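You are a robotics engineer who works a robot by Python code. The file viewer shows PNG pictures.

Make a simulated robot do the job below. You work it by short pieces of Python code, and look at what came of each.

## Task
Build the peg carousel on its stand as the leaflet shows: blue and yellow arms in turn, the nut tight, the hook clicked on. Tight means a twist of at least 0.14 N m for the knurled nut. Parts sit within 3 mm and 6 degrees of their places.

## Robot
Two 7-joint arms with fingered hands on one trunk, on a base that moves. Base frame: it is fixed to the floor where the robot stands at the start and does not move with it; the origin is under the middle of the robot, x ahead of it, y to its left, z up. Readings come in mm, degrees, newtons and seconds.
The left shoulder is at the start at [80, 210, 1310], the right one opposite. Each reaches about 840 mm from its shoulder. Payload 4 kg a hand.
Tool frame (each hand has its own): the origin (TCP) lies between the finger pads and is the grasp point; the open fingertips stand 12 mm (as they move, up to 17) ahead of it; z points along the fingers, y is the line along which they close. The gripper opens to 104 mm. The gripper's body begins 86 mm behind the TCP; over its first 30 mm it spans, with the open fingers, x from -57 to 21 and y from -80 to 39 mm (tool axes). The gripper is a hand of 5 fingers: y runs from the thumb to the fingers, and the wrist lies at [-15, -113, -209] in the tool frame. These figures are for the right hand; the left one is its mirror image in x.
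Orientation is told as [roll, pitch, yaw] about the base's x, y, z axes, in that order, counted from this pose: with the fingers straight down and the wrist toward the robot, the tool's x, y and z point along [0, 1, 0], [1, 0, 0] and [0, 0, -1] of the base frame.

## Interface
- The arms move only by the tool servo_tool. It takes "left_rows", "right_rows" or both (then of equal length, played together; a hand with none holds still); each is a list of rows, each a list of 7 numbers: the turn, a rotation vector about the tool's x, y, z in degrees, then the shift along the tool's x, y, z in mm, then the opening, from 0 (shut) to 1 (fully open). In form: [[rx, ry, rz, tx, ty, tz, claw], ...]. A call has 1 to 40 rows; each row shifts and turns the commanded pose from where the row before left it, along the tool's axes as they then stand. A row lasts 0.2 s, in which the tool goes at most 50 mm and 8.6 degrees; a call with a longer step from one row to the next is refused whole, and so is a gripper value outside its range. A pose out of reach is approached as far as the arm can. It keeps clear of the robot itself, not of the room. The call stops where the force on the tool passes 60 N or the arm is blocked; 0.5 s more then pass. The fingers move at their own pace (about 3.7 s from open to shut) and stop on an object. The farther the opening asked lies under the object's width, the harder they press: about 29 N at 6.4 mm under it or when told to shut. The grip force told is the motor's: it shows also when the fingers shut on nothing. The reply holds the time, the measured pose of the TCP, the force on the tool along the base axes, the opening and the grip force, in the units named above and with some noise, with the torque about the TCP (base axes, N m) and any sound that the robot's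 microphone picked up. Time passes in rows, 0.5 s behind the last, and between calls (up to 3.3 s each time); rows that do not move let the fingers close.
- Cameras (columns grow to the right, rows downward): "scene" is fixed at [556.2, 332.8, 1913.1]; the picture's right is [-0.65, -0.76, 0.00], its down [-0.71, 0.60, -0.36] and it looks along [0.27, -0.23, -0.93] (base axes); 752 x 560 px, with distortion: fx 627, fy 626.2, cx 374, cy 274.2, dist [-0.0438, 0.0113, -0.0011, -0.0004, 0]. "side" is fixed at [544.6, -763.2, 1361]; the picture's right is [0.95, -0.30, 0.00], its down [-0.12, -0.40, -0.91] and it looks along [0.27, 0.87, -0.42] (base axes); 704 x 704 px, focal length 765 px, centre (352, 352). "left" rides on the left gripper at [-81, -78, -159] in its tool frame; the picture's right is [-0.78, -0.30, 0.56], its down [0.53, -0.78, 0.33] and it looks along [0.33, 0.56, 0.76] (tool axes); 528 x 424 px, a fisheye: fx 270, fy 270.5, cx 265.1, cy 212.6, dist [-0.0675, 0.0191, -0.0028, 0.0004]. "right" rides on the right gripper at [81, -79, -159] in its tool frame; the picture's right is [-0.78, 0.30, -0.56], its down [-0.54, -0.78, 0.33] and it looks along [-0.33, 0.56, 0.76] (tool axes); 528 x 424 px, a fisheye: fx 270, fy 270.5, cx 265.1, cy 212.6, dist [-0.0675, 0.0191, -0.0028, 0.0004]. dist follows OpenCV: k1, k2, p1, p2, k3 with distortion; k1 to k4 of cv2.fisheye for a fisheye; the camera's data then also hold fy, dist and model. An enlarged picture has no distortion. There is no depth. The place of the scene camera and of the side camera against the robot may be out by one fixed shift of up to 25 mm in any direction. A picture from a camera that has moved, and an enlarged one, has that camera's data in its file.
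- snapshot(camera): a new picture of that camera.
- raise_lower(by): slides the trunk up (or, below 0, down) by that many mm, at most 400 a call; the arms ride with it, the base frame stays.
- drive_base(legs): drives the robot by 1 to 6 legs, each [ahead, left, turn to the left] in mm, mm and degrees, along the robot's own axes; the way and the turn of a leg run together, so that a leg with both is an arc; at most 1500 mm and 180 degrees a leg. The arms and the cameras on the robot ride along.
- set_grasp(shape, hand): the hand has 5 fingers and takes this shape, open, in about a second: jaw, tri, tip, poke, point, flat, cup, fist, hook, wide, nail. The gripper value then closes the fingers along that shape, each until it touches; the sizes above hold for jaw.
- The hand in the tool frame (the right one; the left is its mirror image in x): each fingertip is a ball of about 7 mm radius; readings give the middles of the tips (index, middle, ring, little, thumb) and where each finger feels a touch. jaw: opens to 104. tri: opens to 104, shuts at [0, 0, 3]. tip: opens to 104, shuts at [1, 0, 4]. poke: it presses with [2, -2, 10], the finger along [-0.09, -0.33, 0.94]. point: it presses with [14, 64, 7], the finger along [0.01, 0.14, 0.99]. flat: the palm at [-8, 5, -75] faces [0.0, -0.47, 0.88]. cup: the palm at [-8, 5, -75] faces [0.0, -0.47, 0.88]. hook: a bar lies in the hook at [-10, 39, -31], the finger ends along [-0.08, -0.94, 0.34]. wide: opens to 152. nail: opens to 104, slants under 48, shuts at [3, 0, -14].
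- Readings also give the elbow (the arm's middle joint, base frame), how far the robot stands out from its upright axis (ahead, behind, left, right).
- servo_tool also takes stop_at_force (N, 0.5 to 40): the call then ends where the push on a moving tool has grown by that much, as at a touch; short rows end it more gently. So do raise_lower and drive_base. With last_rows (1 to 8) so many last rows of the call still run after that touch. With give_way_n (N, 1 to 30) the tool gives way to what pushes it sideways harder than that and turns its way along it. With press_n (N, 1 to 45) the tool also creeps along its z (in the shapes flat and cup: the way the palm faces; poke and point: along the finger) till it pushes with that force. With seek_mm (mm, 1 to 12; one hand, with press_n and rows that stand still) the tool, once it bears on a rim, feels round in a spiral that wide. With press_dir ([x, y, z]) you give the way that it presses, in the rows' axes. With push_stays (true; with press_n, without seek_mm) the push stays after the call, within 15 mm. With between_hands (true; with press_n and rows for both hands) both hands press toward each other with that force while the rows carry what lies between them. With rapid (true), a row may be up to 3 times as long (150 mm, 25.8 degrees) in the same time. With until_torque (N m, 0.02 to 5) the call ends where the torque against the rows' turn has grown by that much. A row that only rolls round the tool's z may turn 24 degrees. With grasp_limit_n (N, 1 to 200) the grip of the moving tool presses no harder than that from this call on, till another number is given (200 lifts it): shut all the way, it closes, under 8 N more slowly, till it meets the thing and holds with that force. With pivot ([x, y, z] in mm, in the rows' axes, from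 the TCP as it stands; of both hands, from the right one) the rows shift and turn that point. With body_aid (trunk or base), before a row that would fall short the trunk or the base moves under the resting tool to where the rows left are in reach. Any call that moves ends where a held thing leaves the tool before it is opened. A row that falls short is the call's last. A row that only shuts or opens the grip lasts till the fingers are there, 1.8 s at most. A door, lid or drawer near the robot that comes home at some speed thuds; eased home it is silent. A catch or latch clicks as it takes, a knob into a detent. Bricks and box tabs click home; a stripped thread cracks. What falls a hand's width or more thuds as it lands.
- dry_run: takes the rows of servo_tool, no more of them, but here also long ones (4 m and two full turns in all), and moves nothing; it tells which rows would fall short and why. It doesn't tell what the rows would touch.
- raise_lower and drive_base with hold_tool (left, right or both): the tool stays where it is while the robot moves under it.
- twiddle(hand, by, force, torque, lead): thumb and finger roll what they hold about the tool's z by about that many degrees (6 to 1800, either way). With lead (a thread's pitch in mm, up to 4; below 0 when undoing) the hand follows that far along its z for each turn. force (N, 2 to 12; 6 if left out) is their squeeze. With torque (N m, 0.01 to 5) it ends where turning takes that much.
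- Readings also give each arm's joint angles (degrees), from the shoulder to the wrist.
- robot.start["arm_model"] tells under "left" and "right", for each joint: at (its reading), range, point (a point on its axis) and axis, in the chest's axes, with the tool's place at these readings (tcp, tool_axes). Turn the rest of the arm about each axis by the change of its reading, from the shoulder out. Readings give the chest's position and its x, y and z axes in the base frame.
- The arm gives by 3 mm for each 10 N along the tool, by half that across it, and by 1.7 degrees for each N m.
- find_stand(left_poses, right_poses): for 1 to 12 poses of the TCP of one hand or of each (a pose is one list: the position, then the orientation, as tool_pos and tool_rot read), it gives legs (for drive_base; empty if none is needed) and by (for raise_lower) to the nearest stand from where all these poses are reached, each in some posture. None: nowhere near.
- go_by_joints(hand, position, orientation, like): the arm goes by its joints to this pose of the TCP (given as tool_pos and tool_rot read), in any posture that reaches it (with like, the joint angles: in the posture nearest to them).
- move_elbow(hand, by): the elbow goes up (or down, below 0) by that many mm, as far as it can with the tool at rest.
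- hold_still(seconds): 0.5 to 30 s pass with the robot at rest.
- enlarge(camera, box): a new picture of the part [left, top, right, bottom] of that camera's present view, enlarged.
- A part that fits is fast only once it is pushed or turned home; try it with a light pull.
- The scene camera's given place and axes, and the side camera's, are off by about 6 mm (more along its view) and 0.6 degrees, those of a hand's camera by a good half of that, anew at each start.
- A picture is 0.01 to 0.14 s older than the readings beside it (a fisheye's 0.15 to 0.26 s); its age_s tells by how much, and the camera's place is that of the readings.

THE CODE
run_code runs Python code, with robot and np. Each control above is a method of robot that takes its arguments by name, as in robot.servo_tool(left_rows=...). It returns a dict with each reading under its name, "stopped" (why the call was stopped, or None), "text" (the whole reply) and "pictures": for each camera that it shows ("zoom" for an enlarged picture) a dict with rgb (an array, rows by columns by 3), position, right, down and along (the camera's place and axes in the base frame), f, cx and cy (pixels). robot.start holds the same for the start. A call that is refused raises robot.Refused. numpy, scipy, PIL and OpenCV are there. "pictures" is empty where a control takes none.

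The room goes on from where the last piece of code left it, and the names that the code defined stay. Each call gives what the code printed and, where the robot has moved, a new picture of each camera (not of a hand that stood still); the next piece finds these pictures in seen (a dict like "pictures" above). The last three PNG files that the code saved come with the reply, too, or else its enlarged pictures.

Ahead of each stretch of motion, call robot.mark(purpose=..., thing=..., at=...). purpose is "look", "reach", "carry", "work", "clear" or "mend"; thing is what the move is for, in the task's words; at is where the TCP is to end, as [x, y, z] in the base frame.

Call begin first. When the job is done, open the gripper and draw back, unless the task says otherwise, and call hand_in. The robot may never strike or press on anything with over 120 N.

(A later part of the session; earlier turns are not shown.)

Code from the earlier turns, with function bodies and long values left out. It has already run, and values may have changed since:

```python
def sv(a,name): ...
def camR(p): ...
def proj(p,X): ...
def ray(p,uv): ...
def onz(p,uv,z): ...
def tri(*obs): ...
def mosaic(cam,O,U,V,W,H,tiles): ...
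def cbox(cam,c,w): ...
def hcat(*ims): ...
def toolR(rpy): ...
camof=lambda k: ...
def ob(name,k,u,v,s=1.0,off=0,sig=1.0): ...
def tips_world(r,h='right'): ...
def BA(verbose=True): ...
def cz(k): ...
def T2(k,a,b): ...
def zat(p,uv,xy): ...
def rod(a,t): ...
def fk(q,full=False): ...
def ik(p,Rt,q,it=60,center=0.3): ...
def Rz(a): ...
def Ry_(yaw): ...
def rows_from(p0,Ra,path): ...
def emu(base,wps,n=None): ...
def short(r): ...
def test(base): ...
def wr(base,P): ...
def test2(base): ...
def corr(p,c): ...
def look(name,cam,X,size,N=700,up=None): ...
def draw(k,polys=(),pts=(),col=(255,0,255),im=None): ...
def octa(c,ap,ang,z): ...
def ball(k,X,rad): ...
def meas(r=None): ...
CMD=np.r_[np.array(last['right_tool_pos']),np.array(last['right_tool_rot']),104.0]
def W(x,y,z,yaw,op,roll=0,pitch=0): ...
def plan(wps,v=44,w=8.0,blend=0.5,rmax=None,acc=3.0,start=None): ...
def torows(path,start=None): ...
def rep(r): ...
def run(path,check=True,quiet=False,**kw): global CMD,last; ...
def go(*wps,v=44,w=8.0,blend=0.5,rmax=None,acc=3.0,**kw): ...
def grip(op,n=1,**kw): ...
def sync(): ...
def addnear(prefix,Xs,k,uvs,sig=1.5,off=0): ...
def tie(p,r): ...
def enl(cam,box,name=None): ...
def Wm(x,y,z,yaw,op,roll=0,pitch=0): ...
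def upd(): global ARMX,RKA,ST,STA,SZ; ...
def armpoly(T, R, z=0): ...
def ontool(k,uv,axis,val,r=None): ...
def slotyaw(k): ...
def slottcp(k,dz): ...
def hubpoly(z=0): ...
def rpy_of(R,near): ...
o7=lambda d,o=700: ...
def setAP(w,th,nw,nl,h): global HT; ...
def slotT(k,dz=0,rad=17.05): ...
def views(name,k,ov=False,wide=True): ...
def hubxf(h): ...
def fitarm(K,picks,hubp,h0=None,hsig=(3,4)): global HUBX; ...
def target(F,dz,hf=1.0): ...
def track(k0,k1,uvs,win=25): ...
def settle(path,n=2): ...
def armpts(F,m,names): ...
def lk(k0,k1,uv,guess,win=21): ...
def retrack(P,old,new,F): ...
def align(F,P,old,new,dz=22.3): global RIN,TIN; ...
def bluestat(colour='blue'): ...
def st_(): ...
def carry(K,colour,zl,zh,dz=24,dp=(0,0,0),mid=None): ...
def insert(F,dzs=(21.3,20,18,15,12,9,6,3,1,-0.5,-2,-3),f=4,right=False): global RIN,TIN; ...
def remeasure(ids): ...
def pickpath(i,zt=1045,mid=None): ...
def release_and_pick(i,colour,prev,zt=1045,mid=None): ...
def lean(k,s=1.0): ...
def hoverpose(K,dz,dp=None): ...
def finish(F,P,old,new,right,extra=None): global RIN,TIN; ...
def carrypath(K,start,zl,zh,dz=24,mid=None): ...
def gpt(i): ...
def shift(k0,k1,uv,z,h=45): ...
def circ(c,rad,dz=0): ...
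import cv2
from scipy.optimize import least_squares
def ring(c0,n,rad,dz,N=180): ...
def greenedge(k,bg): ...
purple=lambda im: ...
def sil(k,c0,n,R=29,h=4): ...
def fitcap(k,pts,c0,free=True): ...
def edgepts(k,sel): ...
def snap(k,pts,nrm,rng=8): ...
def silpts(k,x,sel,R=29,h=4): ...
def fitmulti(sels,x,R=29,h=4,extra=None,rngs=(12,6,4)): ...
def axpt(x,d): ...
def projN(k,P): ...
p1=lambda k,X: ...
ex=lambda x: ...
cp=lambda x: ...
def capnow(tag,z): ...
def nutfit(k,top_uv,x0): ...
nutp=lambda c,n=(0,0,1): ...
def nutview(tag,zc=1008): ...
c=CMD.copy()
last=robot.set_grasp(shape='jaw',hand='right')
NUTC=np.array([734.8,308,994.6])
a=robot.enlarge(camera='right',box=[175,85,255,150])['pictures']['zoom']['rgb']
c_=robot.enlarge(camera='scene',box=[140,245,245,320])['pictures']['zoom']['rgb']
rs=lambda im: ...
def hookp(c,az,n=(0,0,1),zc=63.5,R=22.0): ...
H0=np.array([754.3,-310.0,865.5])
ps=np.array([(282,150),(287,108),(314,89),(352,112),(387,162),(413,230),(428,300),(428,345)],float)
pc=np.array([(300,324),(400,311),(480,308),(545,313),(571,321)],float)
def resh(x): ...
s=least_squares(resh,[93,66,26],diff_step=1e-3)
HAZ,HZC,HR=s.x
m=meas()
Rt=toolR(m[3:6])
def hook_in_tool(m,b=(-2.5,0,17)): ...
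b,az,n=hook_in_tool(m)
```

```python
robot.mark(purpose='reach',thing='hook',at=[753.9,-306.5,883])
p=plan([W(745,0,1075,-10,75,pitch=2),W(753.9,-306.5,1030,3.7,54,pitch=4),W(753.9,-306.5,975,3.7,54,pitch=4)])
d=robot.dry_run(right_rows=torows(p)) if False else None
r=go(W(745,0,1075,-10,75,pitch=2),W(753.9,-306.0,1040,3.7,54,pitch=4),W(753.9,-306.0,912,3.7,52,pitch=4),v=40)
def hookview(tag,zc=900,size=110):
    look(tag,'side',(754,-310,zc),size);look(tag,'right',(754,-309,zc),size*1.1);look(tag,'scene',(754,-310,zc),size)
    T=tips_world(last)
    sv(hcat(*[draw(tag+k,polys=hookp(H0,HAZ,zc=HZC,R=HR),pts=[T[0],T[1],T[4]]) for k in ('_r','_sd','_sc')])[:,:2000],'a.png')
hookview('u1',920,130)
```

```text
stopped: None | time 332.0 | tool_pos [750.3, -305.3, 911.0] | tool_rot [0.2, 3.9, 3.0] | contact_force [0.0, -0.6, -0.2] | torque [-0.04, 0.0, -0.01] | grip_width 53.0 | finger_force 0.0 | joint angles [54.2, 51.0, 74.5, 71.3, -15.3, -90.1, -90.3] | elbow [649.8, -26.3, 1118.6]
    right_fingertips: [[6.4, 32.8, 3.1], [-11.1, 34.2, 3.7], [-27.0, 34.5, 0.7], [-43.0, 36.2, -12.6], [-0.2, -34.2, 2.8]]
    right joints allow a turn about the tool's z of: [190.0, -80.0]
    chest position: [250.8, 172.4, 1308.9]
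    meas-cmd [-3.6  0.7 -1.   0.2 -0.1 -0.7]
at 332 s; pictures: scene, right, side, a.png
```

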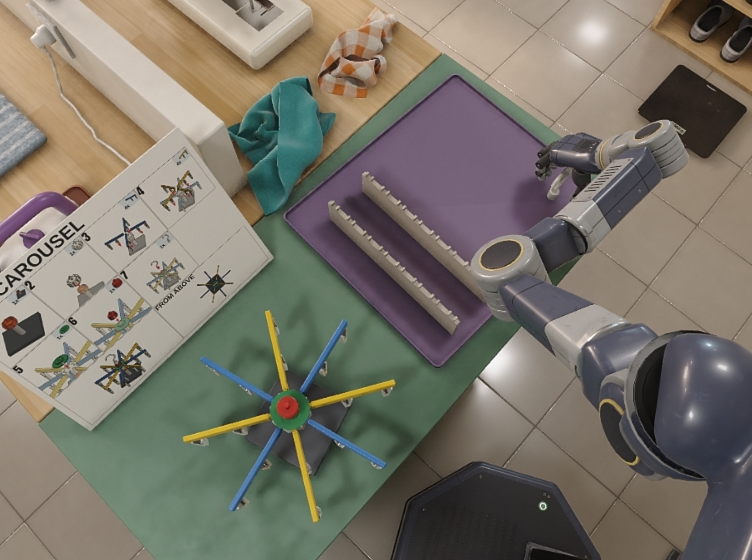

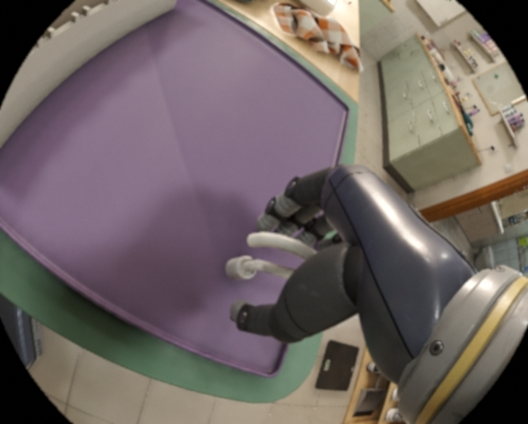

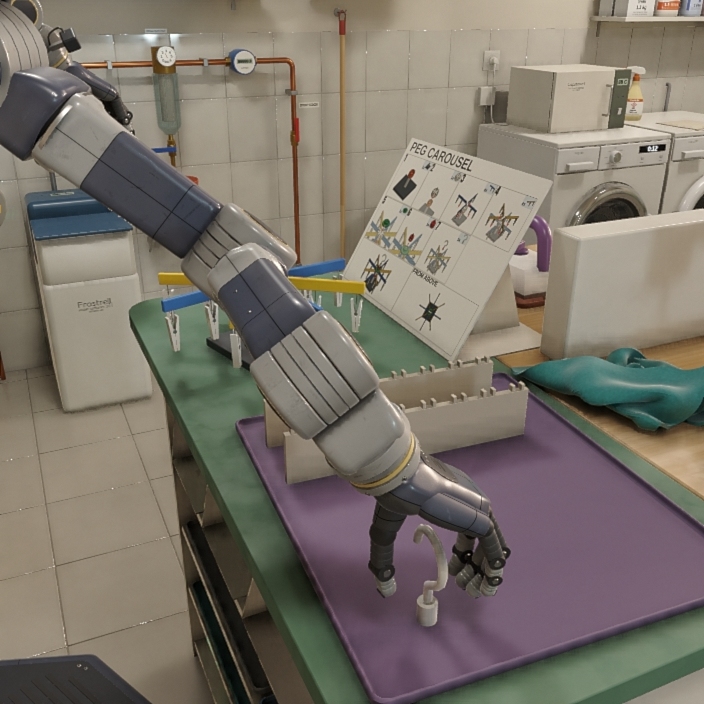

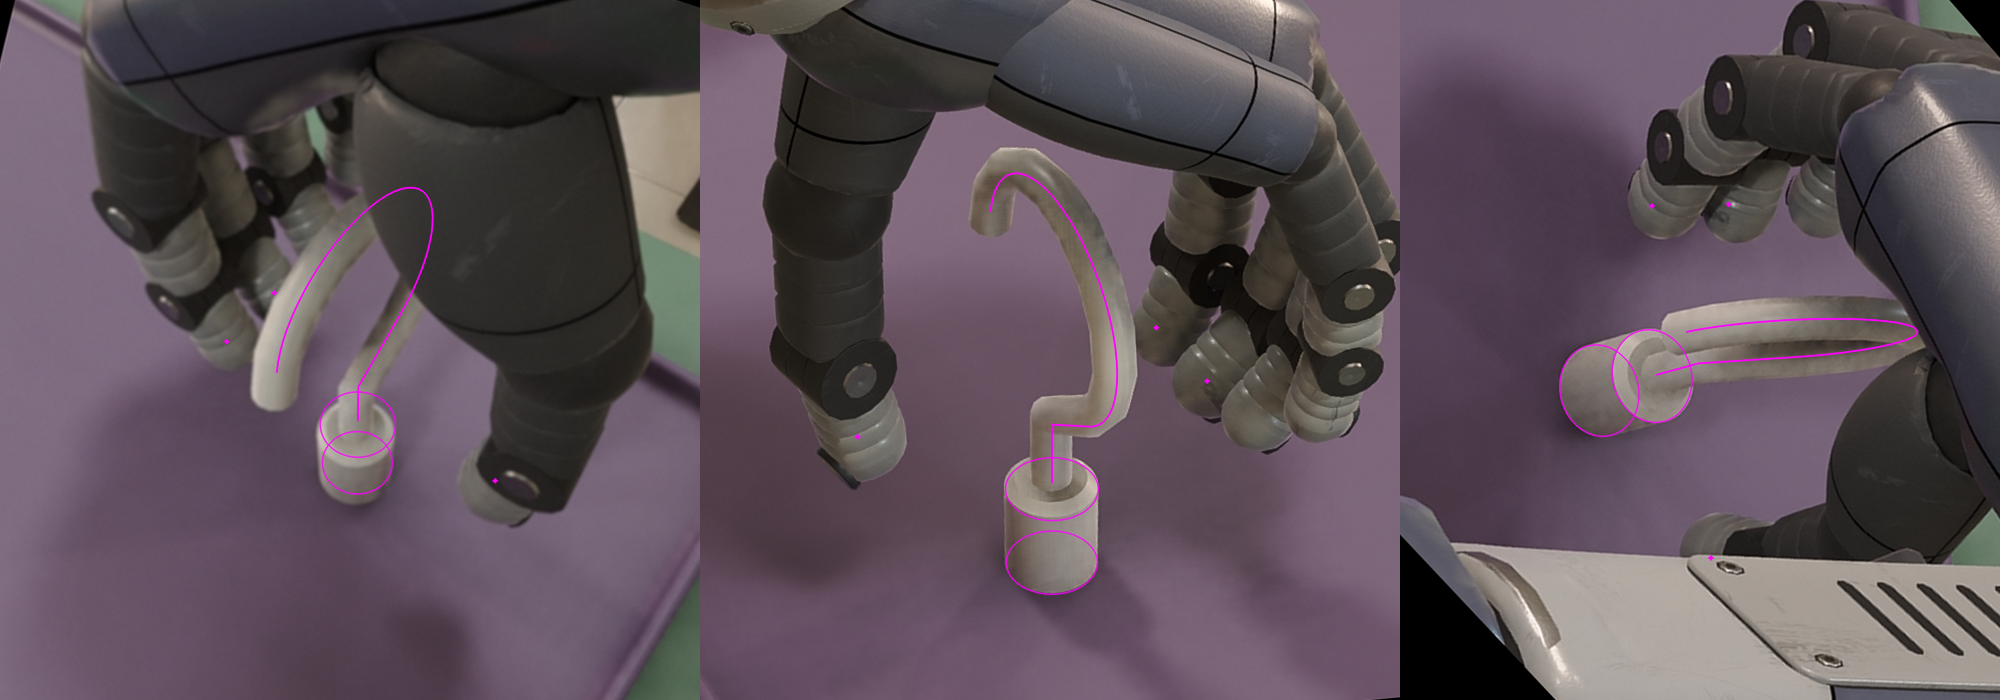

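```python
r=go(W(755.3,-306.4,903,4.2,46,pitch=4),W(755.3,-306.4,890,4.2,36,pitch=4),v=6)
hookview('u2',915,120)
```

```text
stopped: None | time 334.1 | tool_pos [751.9, -306.6, 889.0] | tool_rot [0.2, 4.1, 3.7] | contact_force [-0.1, -0.4, 0.5] | torque [-0.03, 0.03, 0.0] | grip_width 35.8 | finger_force 0.1 | joint angles [55.5, 49.6, 74.5, 67.5, -14.2, -87.0, -91.2] | elbow [643.5, -29.3, 1111.4]
    right_fingertips: [[5.5, 25.7, 3.6], [-11.8, 24.0, 3.9], [-26.4, 26.0, 0.8], [-42.2, 28.1, -11.5], [-0.6, -26.3, 2.4]]
    right joints allow a turn about the tool's z of: [180.0, -70.0]
    chest position: [250.8, 172.3, 1308.9]
    meas-cmd [-3.4 -0.2 -1.   0.2  0.1 -0.5]
at 334 s; pictures: scene, right, side, a.png
```

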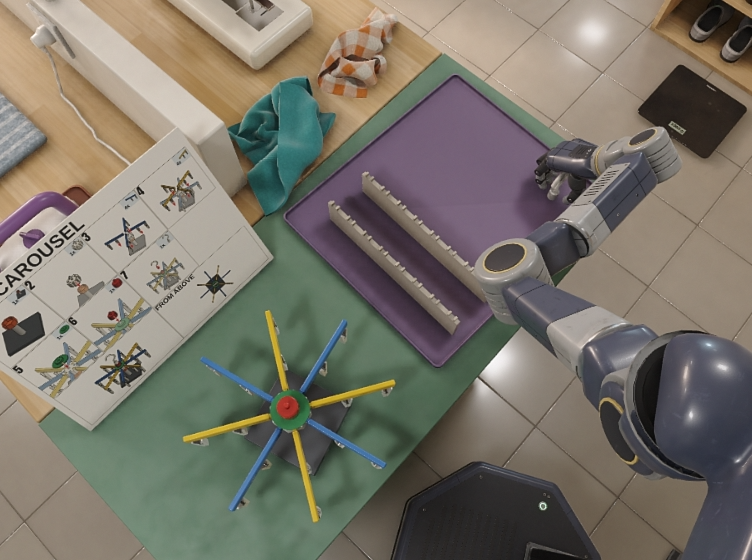

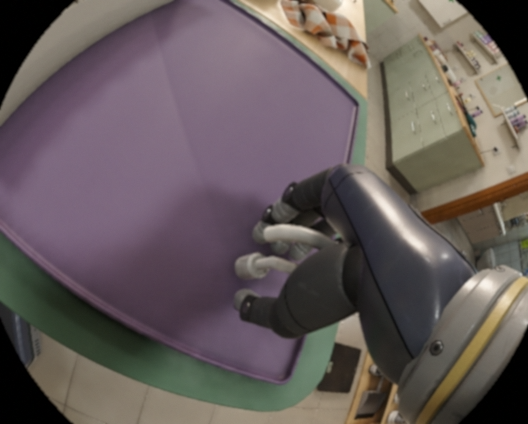

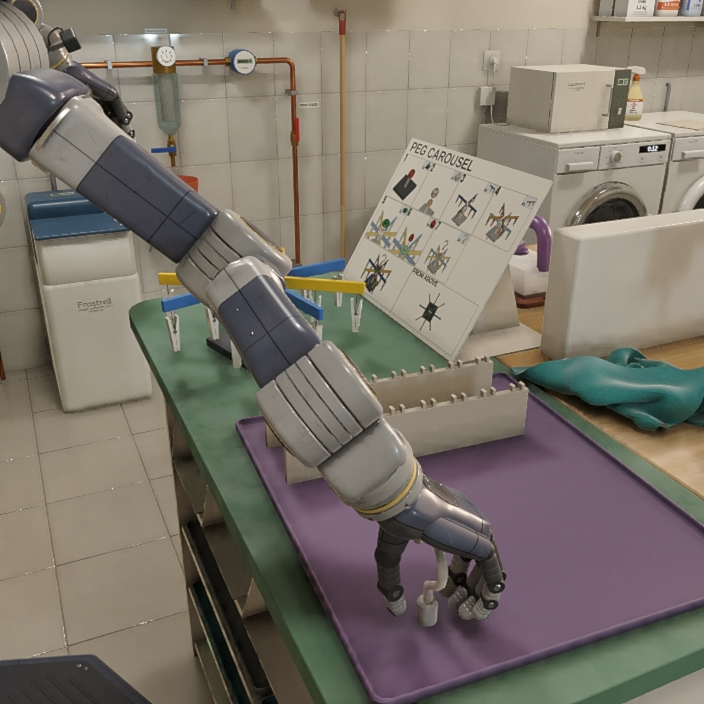

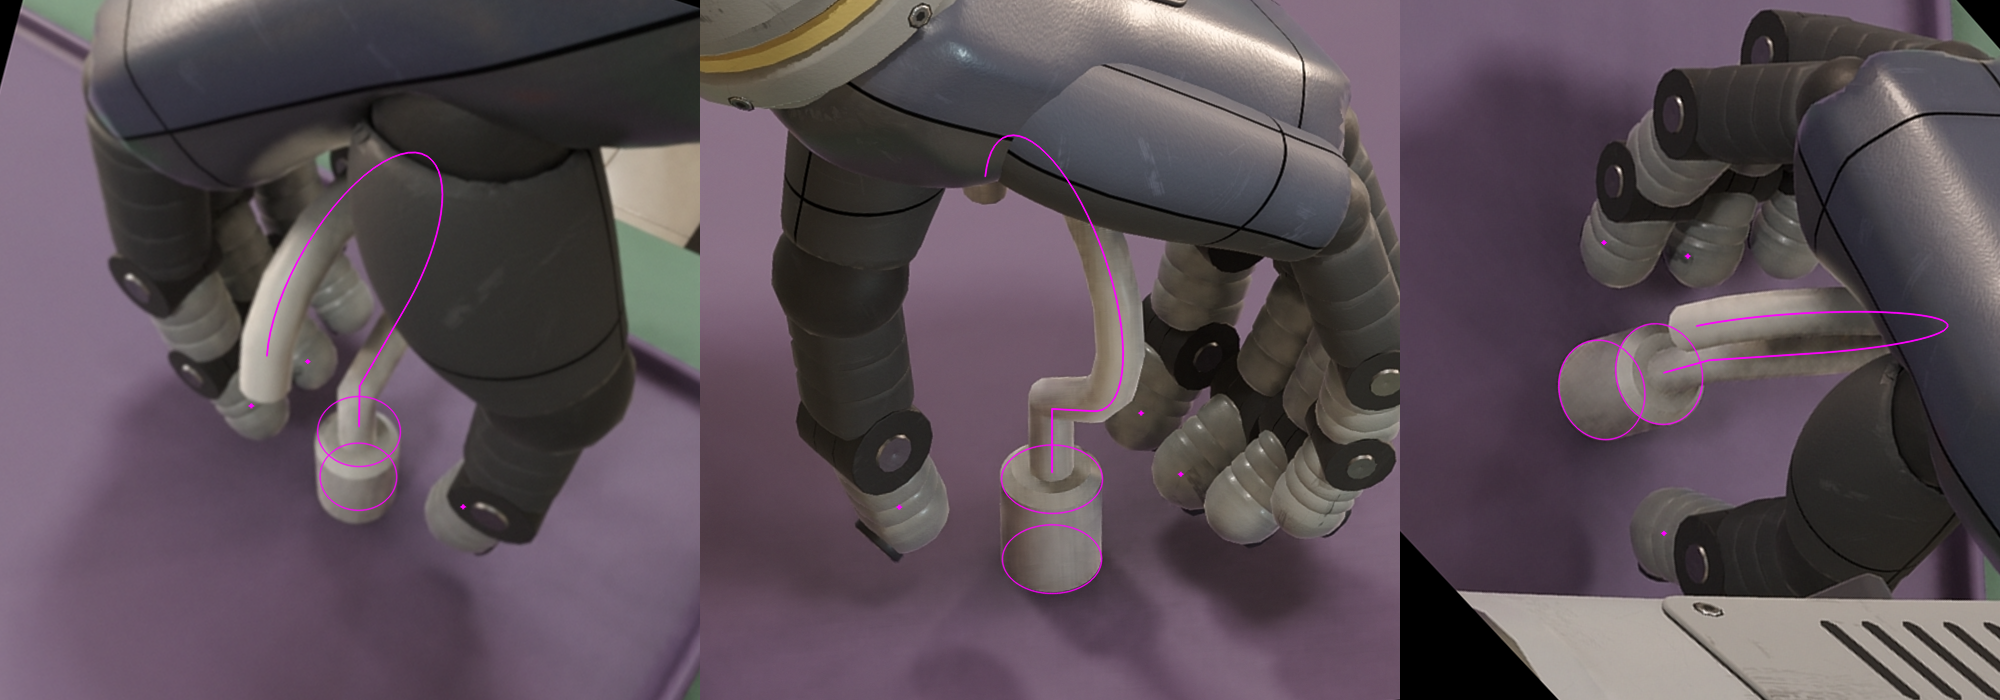

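```python
T=tips_world(last)
for nme,a,b,t in (('thumb',(205,508),(274,532),T[4]),('mid',(494,467),(303,248),T[1]),('idx',(453,408),(218,247),T[0])):
    X,e=tri((cz('u2_sd'),a),(cz('u2_sc'),b)); print(nme,X.round(1),e,(X-t).round(1),(X-H0).round(1))
```

```text
thumb [ 725.9 -310.6  889.4] [0.2, 0.2] [ 0.3 -1.7  0.9] [-28.4  -0.6  23.9]
mid [ 777.7 -318.7  885.8] [0.3, 0.3] [ 1.4 -1.9  2.4] [23.4 -8.7 20.3]
idx [ 777.  -301.6  885.7] [1.2, 1.2] [ 0.2 -2.1  2.1] [22.7  8.4 20.2]
at 334 s; pictures: none, as the robot has not moved
```

```python
r=go(W(756.3,-305.8,883.3,4.2,27,pitch=4),v=1.5,stop_at_force=2)
hookview('u3',915,120)
```

```text
stopped: None | time 336.0 | tool_pos [754.2, -307.1, 883.2] | tool_rot [0.1, 4.1, 3.7] | contact_force [0.2, -0.6, 0.6] | torque [-0.02, -0.01, -0.03] | grip_width 26.5 | finger_force 0.0 | joint angles [55.4, 49.2, 74.7, 66.6, -13.8, -85.8, -91.2] | elbow [642.7, -28.3, 1108.2]
    right_fingertips: [[6.1, 20.0, 4.0], [-11.2, 20.8, 4.2], [-27.6, 21.0, -0.3], [-42.5, 24.3, -11.9], [0.0, -20.9, 2.6]]
    right joints allow a turn about the tool's z of: [180.0, -70.0]
    chest position: [250.8, 172.4, 1308.9]
    meas-cmd [-2.1 -1.3 -0.1  0.1  0.1 -0.5]
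at 336 s; pictures: scene, right, side, a.png
```

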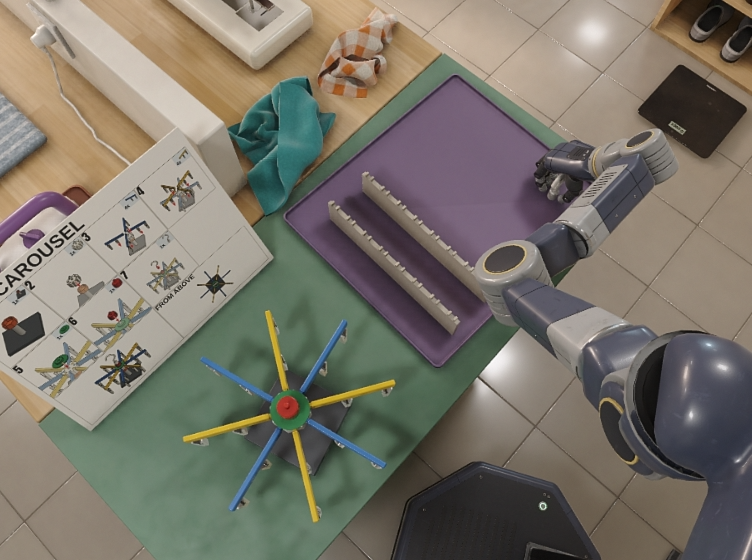

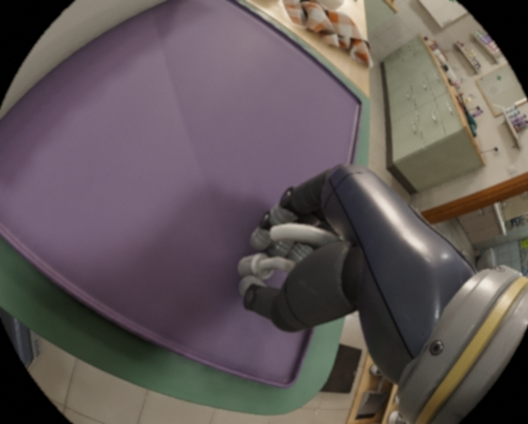

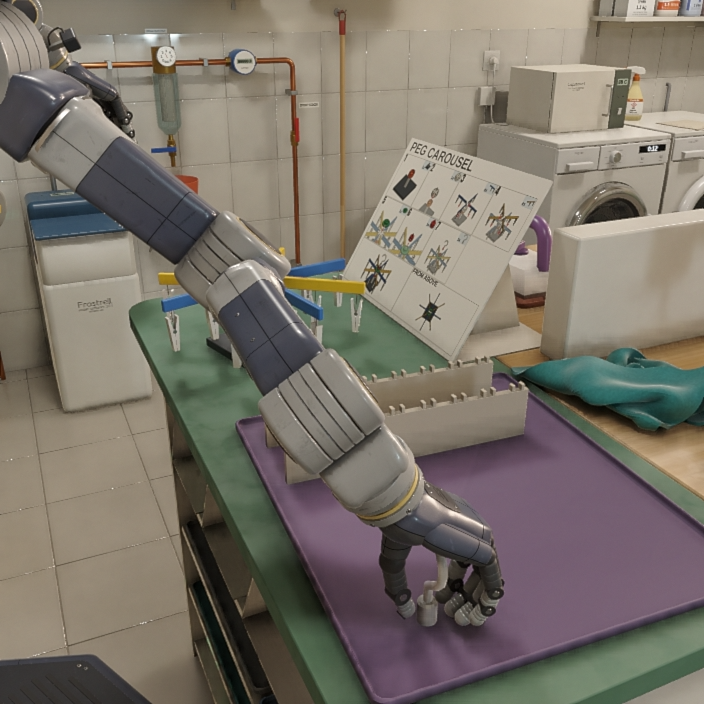

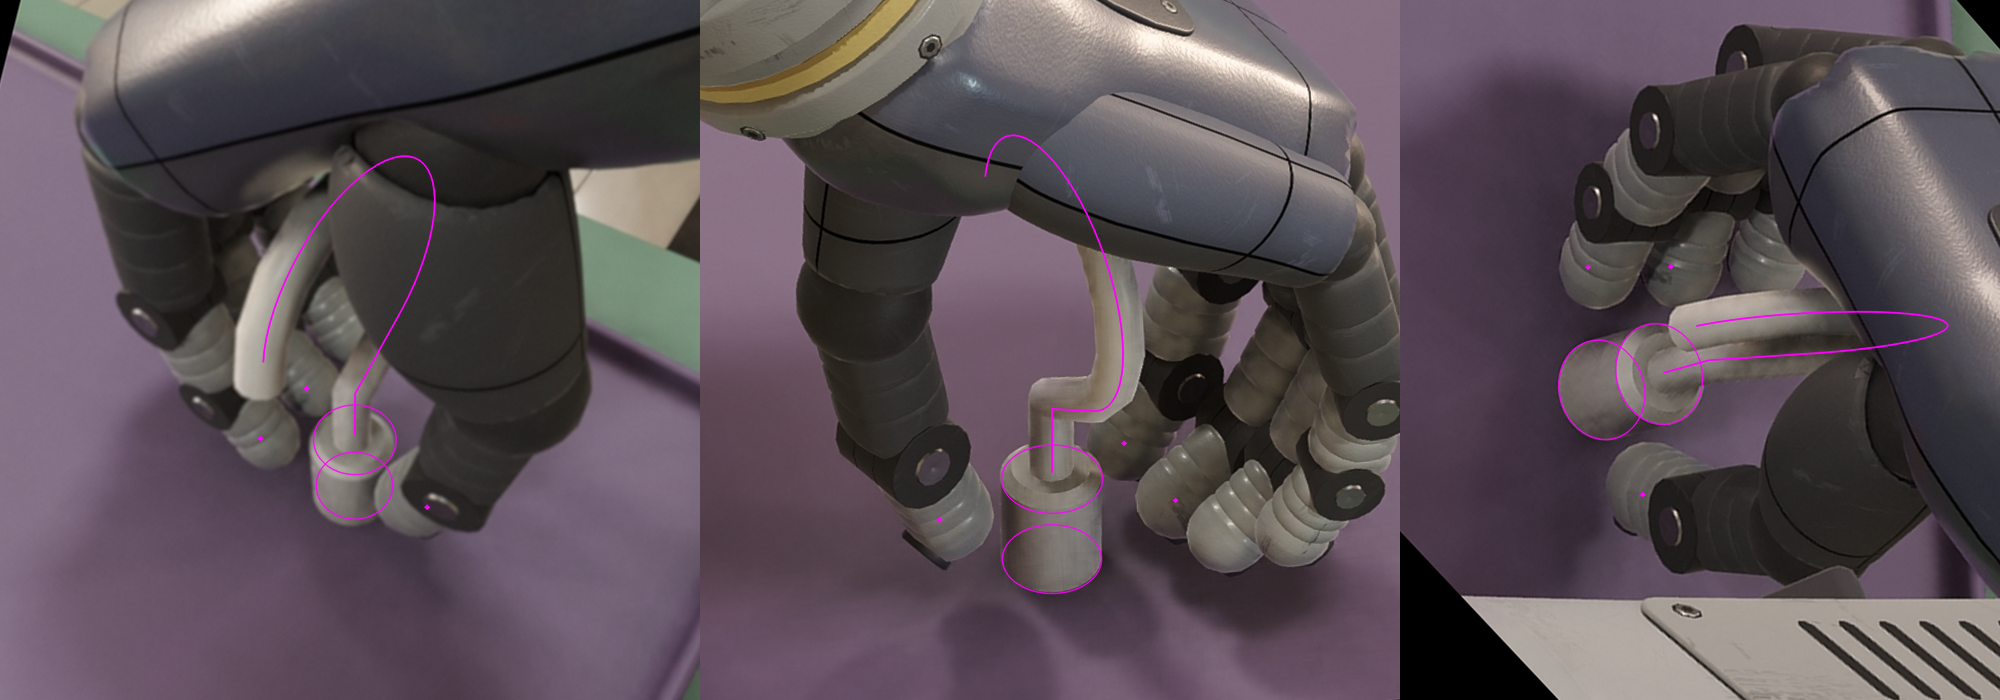

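```python
T=tips_world(last)
for nme,a,b,t in (('thumb',(250,518),(249,486),T[4]),('mid',(477,497),(283,268),T[1]),('idx',(428,440),(198,269),T[0])):
    X,e=tri((cz('u3_sd'),a),(cz('u3_sc'),b)); print(nme,X.round(1),e,(X-t).round(1),(X-H0).round(1))
```

```text
thumb [ 734.8 -309.5  882.6] [0.1, 0.1] [ 1.6 -1.1  0.5] [-19.5   0.5  17.1]
mid [ 774.9 -318.4  879.5] [0.1, 0.1] [-0.4 -1.4  2. ] [20.6 -8.4 14. ]
idx [ 773.3 -301.   879.4] [0.4, 0.4] [-0.2 -1.3  1.6] [19.   9.  13.9]
at 336 s; pictures: none, as the robot has not moved
```

```python
c=CMD.copy()
r=run([W(c[0]-0.7,c[1],c[2],4.2,22,pitch=4),W(c[0]-0.7,c[1],c[2],4.2,0,pitch=4),W(c[0]-0.7,c[1],c[2],4.2,0,pitch=4)],grasp_limit_n=7)
hookview('u4',915,120)
```

```text
stopped: None | time 337.6 | tool_pos [753.5, -306.3, 883.4] | tool_rot [0.1, 4.1, 3.7] | contact_force [0.9, 0.1, -0.2] | torque [0.01, 0.01, 0.01] | grip_width 9.8 | finger_force 7.0 | joint angles [55.4, 49.1, 74.7, 66.8, -13.7, -86.0, -91.2] | elbow [642.7, -28.3, 1108.2]
    right_mean force: [0.23, -0.25, 0.02]
    right_fingertips: [[6.9, 10.7, 4.1], [-11.3, 11.8, 3.8], [-27.6, 6.2, 0.4], [-42.0, 8.0, -12.3], [0.7, -14.0, 3.0]]
    right_touch: [[3.9, 7.2, 3.4], [-8.8, 8.1, 4.5], -, -, [-0.2, -7.7, 1.7]]
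    right joints allow a turn about the tool's z of: [180.0, -70.0]
    chest position: [251.0, 172.4, 1308.9]
    meas-cmd [-2.1 -0.5  0.1  0.1  0.1 -0.5]
at 338 s; pictures: scene, right, side, a.png
```

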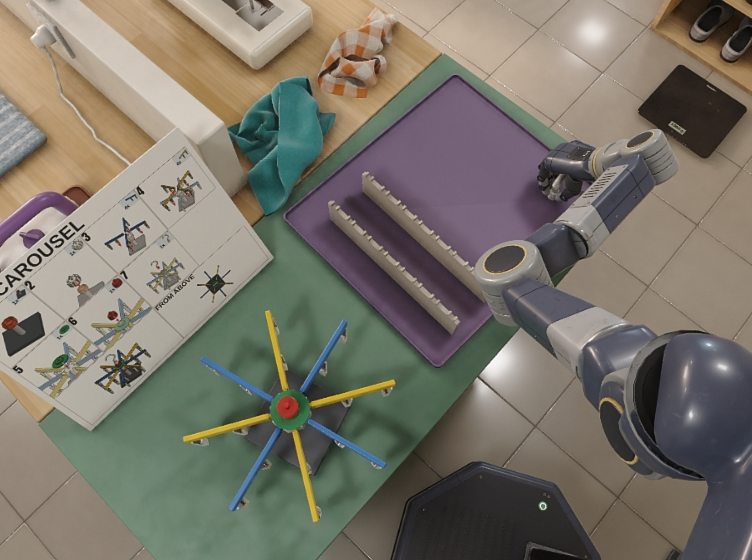

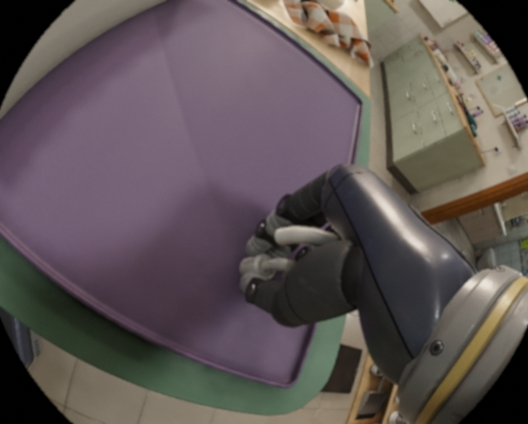

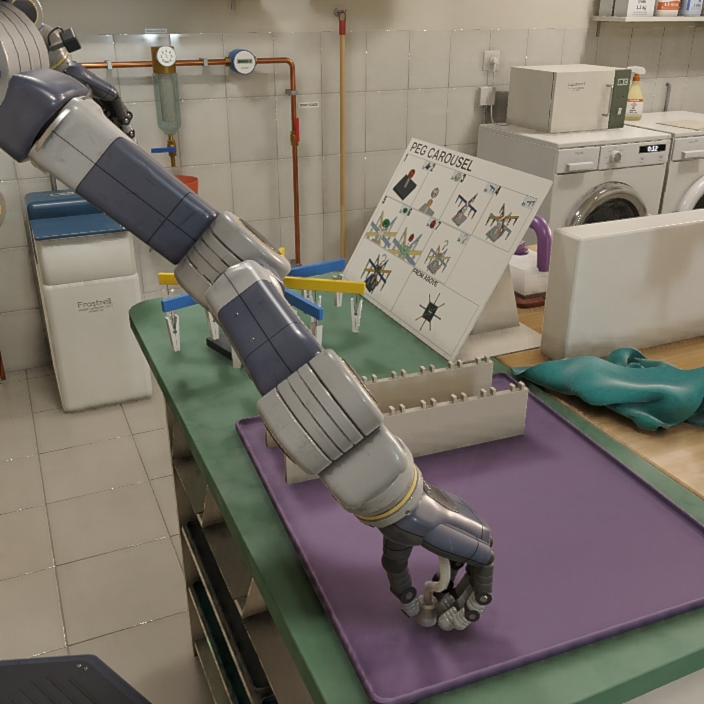

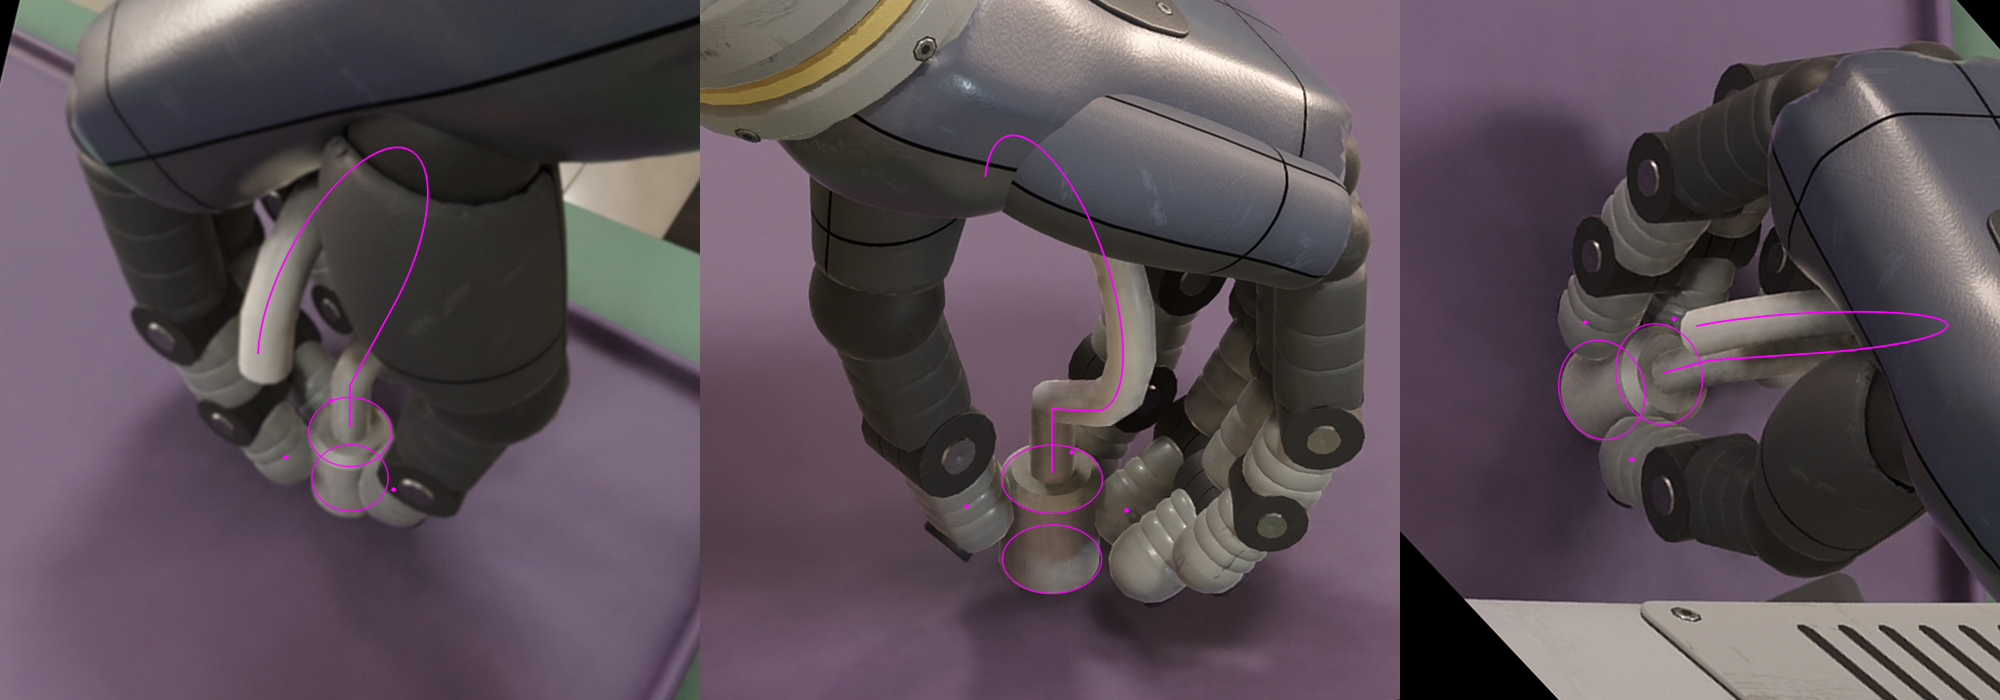

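```python
robot.mark(purpose='carry',thing='hook',at=[734,312,1033])
c=CMD.copy()
r=go(W(c[0],c[1]+3,c[2]+45,4.2,0,pitch=4),v=10,grasp_limit_n=14)
m=meas(); dz=m[:3]-np.array([753.5,-306.3,883.4])
tag='u5'; zc=915+dz[2]
look(tag,'side',(754,-307,zc),120);look(tag,'right',(754,-306,zc),130);look(tag,'scene',(754,-307,zc),120)
T=tips_world(last)
sv(hcat(*[draw(tag+k,polys=hookp(H0+dz,HAZ,zc=HZC,R=HR),pts=[T[0],T[1],T[4]]) for k in ('_r','_sd','_sc')])[:,:2000],'a.png')
look('t1','scene',(735,308,1010),70); look('t1','side',(735,308,1005),70)
NUTC=np.array([734.8,308,994.8])
sv(hcat(draw('t1_sc',polys=nutp(NUTC)),draw('t1_sd',polys=nutp(NUTC))),'b.png')
```

```text
stopped: None | time 339.7 | tool_pos [754.1, -302.5, 927.0] | tool_rot [0.1, 4.1, 3.7] | contact_force [-0.1, 0.2, 0.4] | torque [0.01, 0.05, 0.0] | grip_width 7.5 | finger_force 14.0 | joint angles [53.6, 52.3, 73.7, 73.0, -16.3, -92.3, -89.6] | elbow [654.8, -24.2, 1121.9]
    right_fingertips: [[6.6, 9.7, 4.0], [-12.5, 12.6, 4.4], [-28.0, 4.5, 0.0], [-42.2, 7.3, -12.4], [1.1, -12.1, 3.5]]
    right_touch: [[2.5, 7.6, 4.0], [-8.5, 7.7, 4.2], -, -, [-0.1, -7.6, 2.8]]
    right joints allow a turn about the tool's z of: [190.0, -80.0]
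    chest position: [250.9, 172.4, 1308.7]
    meas-cmd [-1.5  0.3 -1.3  0.1  0.1 -0.5]
at 340 s; pictures: scene, right, side, a.png, b.png
```

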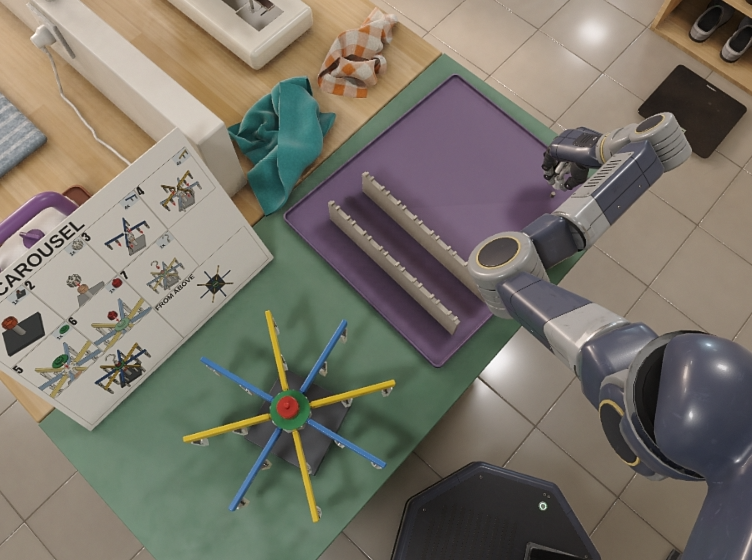

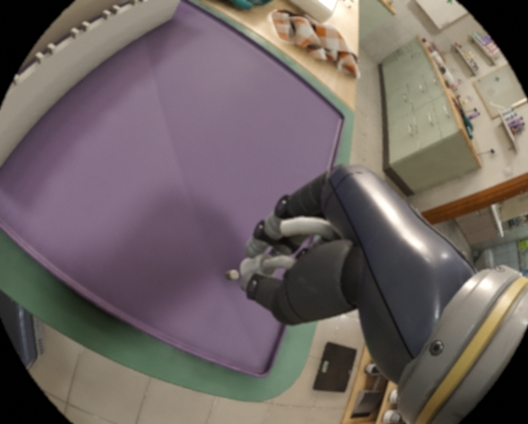

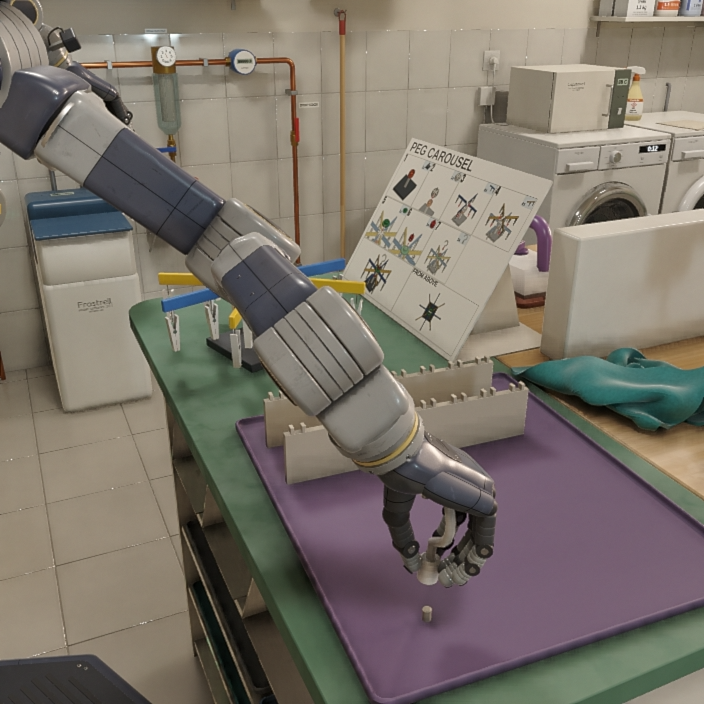

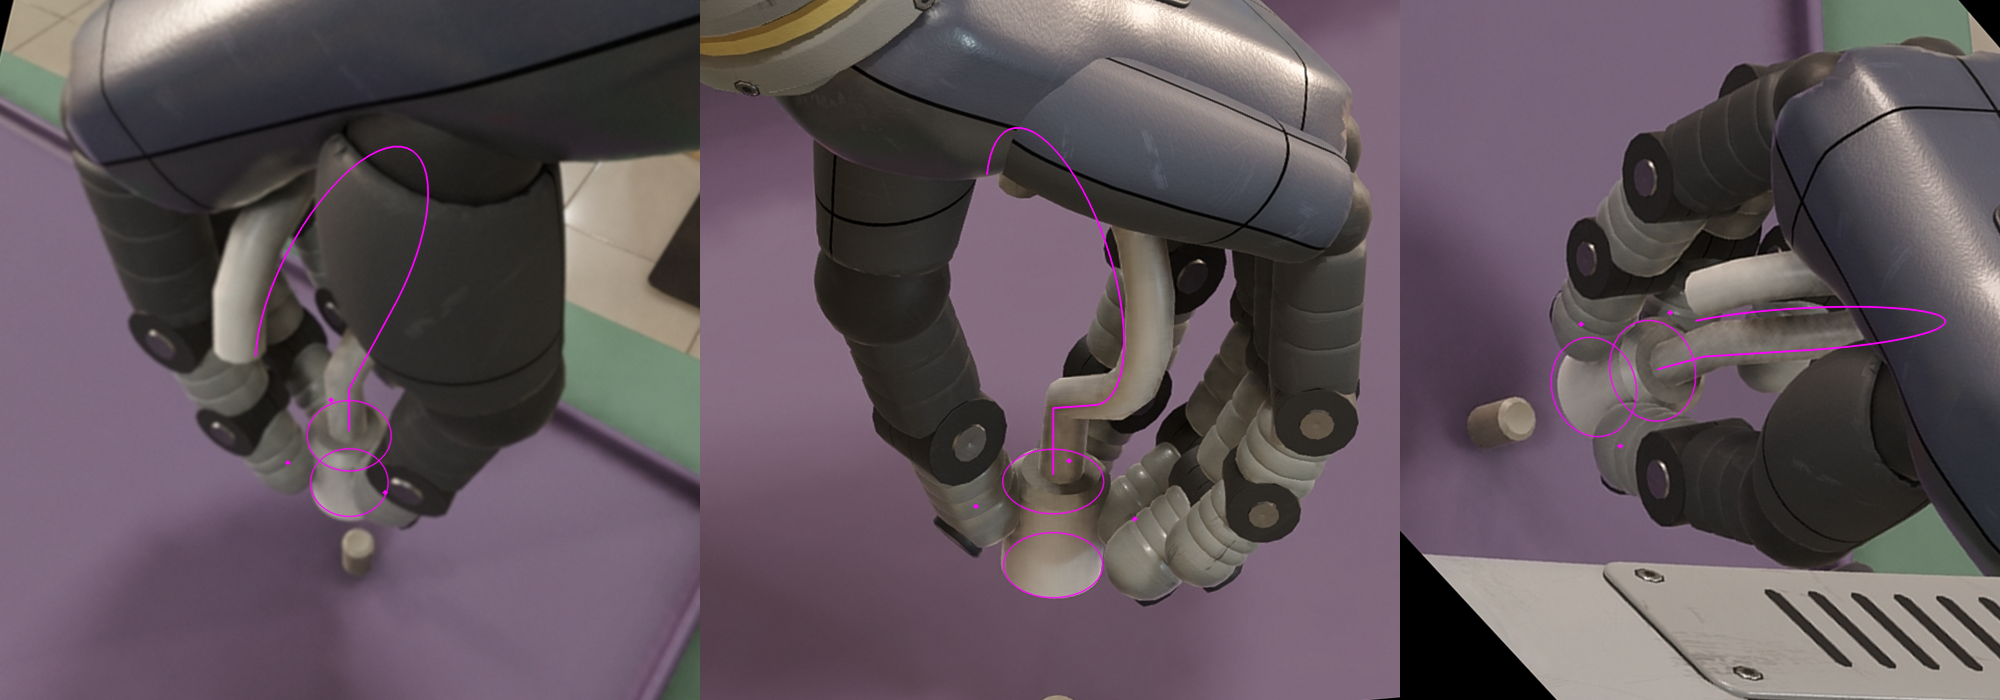

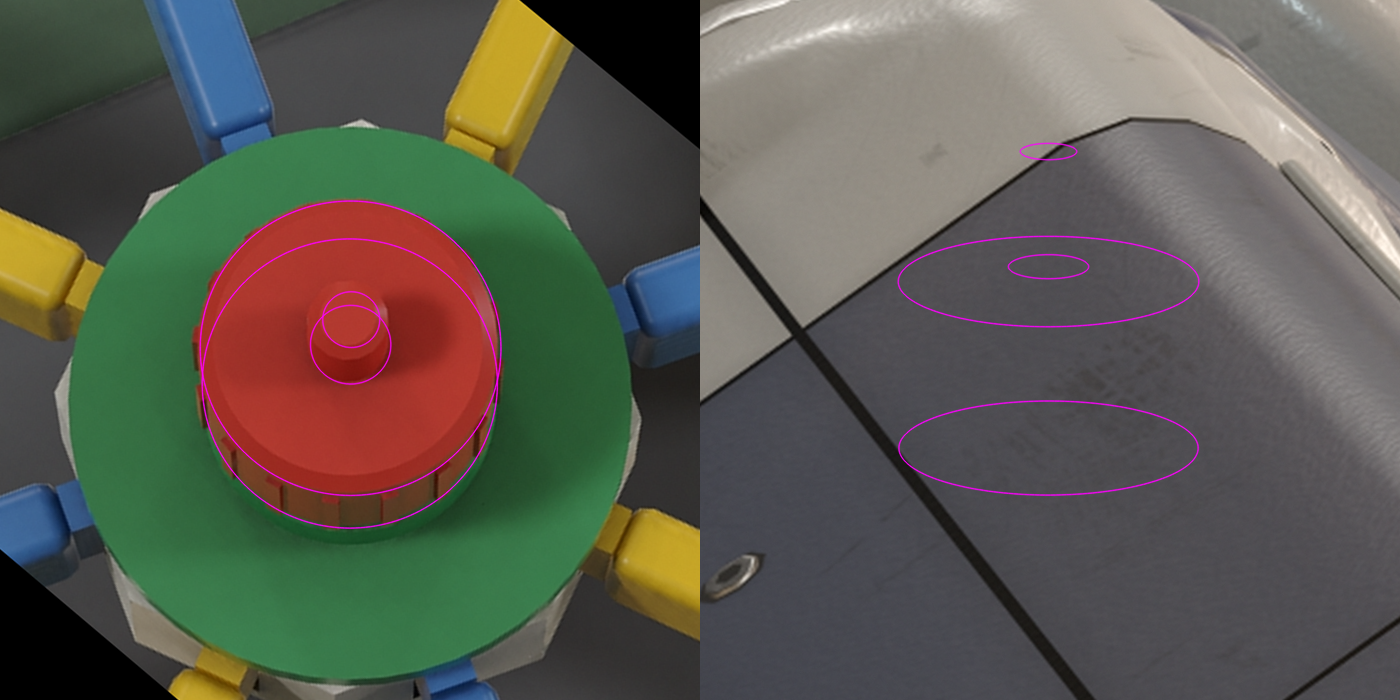

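```python
def hookline(x):
    c=np.array(x[:3]); n=np.array([x[3],x[4],1.]); n/=np.linalg.norm(n)
    u=np.array([np.cos(np.radians(x[5])),np.sin(np.radians(x[5])),0]); u-=n*(u@n); u/=np.linalg.norm(u)
    t=np.radians(np.linspace(0,235,240))
    arc=c+HZC*n+HR*(np.outer(np.cos(t),u)+np.outer(np.sin(t),n))
    return np.vstack([arc,np.linspace(arc[-1],c+37*n,60),np.linspace(c+37*n,c+21*n,60)]),n,u
def segd(Q,p):
    a=Q[:-1];d=Q[1:]-a; L=(d*d).sum(1)+1e-9
    t=np.clip(((p-a)*d).sum(1)/L,0,1); e=p-(a+t[:,None]*d); D=np.linalg.norm(e,axis=1); i=D.argmin()
    return D[i]*np.sign(d[i,0]*e[i,1]-d[i,1]*e[i,0]+1e-12)
def fithook(lines,pts,x0):
    def res(x):
        L,n,u=hookline(x); o=[]
        for k,P in lines.items():
            Q=projN(k,L); o+=[segd(Q,np.array(p,float)) for p in P]
        for k,what,uv in pts:
            X=L[0] if what=='tip' else x[:3]+what*n
            o+=list((0.5 if what=='tip' else 1)*(p1(k,X)-uv))
        return np.array(o)
    s=least_squares(res,x0,x_scale=[1,1,1,.02,.02,1]); return s.x,s.fun
x0=[*(H0+dz),0.1,0,93.7]
xa,f=fithook({'u5_sd':[(365,440),(400,401),(447,340),(449,290),(440,245)],'u5_sc':[(292,349),(360,332),(400,328),(450,324),(320,286),(350,277),(395,270)]},
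             [('u5_sd',0,(352,565)),('u5_sd',21,(360,472)),('u5_sc',21,(266,361)),('u5_sc',0,(199,391))],x0)
print(xa.round(3),np.degrees(xa[3:5]).round(1),f.round(1))
xb,f=fithook({'u5_r':[(236,345),(238,290),(255,235),(280,200),(343,400),(352,360)]},[('u5_r',0,(350,486)),('u5_r',21,(345,428))],xa)
print(xb.round(3),np.degrees(xb[3:5]).round(1),f.round(1))
hk=lambda x:hookp(x[:3],x[5],[x[3],x[4],1],zc=HZC,R=HR)
sv(hcat(*[draw(tag+k,polys=hk(xa)) for k in ('_r','_sd','_sc')])[:,:2000],'a.png')
```

```text
[ 754.54 -307.31  909.68    0.08    0.02   94.06] [4.4 1.1] [-1.6 -3.2  2.   0.6  2.  -0.1  3.7  3.5  0.6  2.  -0.5 -1.   1.5  1.1  0.9  0.3 -4.   0.9  1.5 -2.5]
[ 757.02 -309.2   900.94    0.11   -0.05   89.45] [ 6.4 -2.7] [-0.2  0.6 -1.7  1.2 -0.6  0.3  0.2 -0.8  0.1  0.8]
at 340 s; pictures: a.png
```

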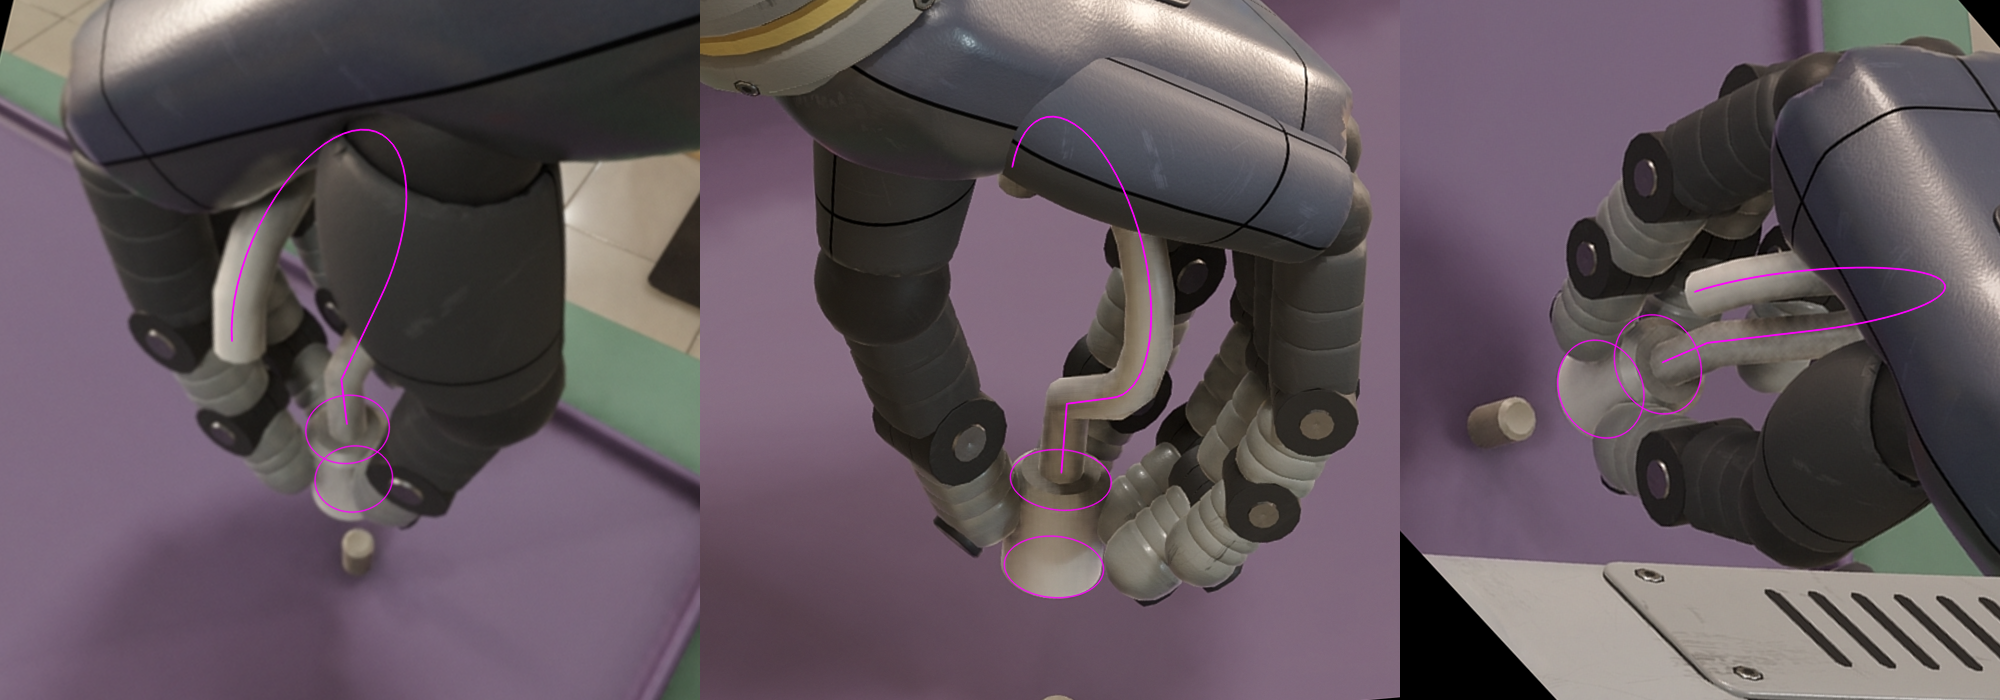

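```python
def tipc(k,uv,s=70):
    im=draw(k); u,v=uv
    return cv2.resize(im[v-s:v+s,u-s:u+s],None,fx=3.5,fy=3.5,interpolation=cv2.INTER_CUBIC)
row1=np.hstack([tipc('u3_sc',(290,325)),tipc('u5_sc',(300,290)),tipc('u3_r',(258,380)),tipc('u5_r',(238,345))])
row2=np.hstack([tipc('u3_sc',(230,380)),tipc('u5_sc',(230,380)),tipc('u3_r',(350,465)),tipc('u5_r',(350,460))])
sv(np.vstack([row1,row2]),'a.png')
```

```text
at 340 s; pictures: a.png
```

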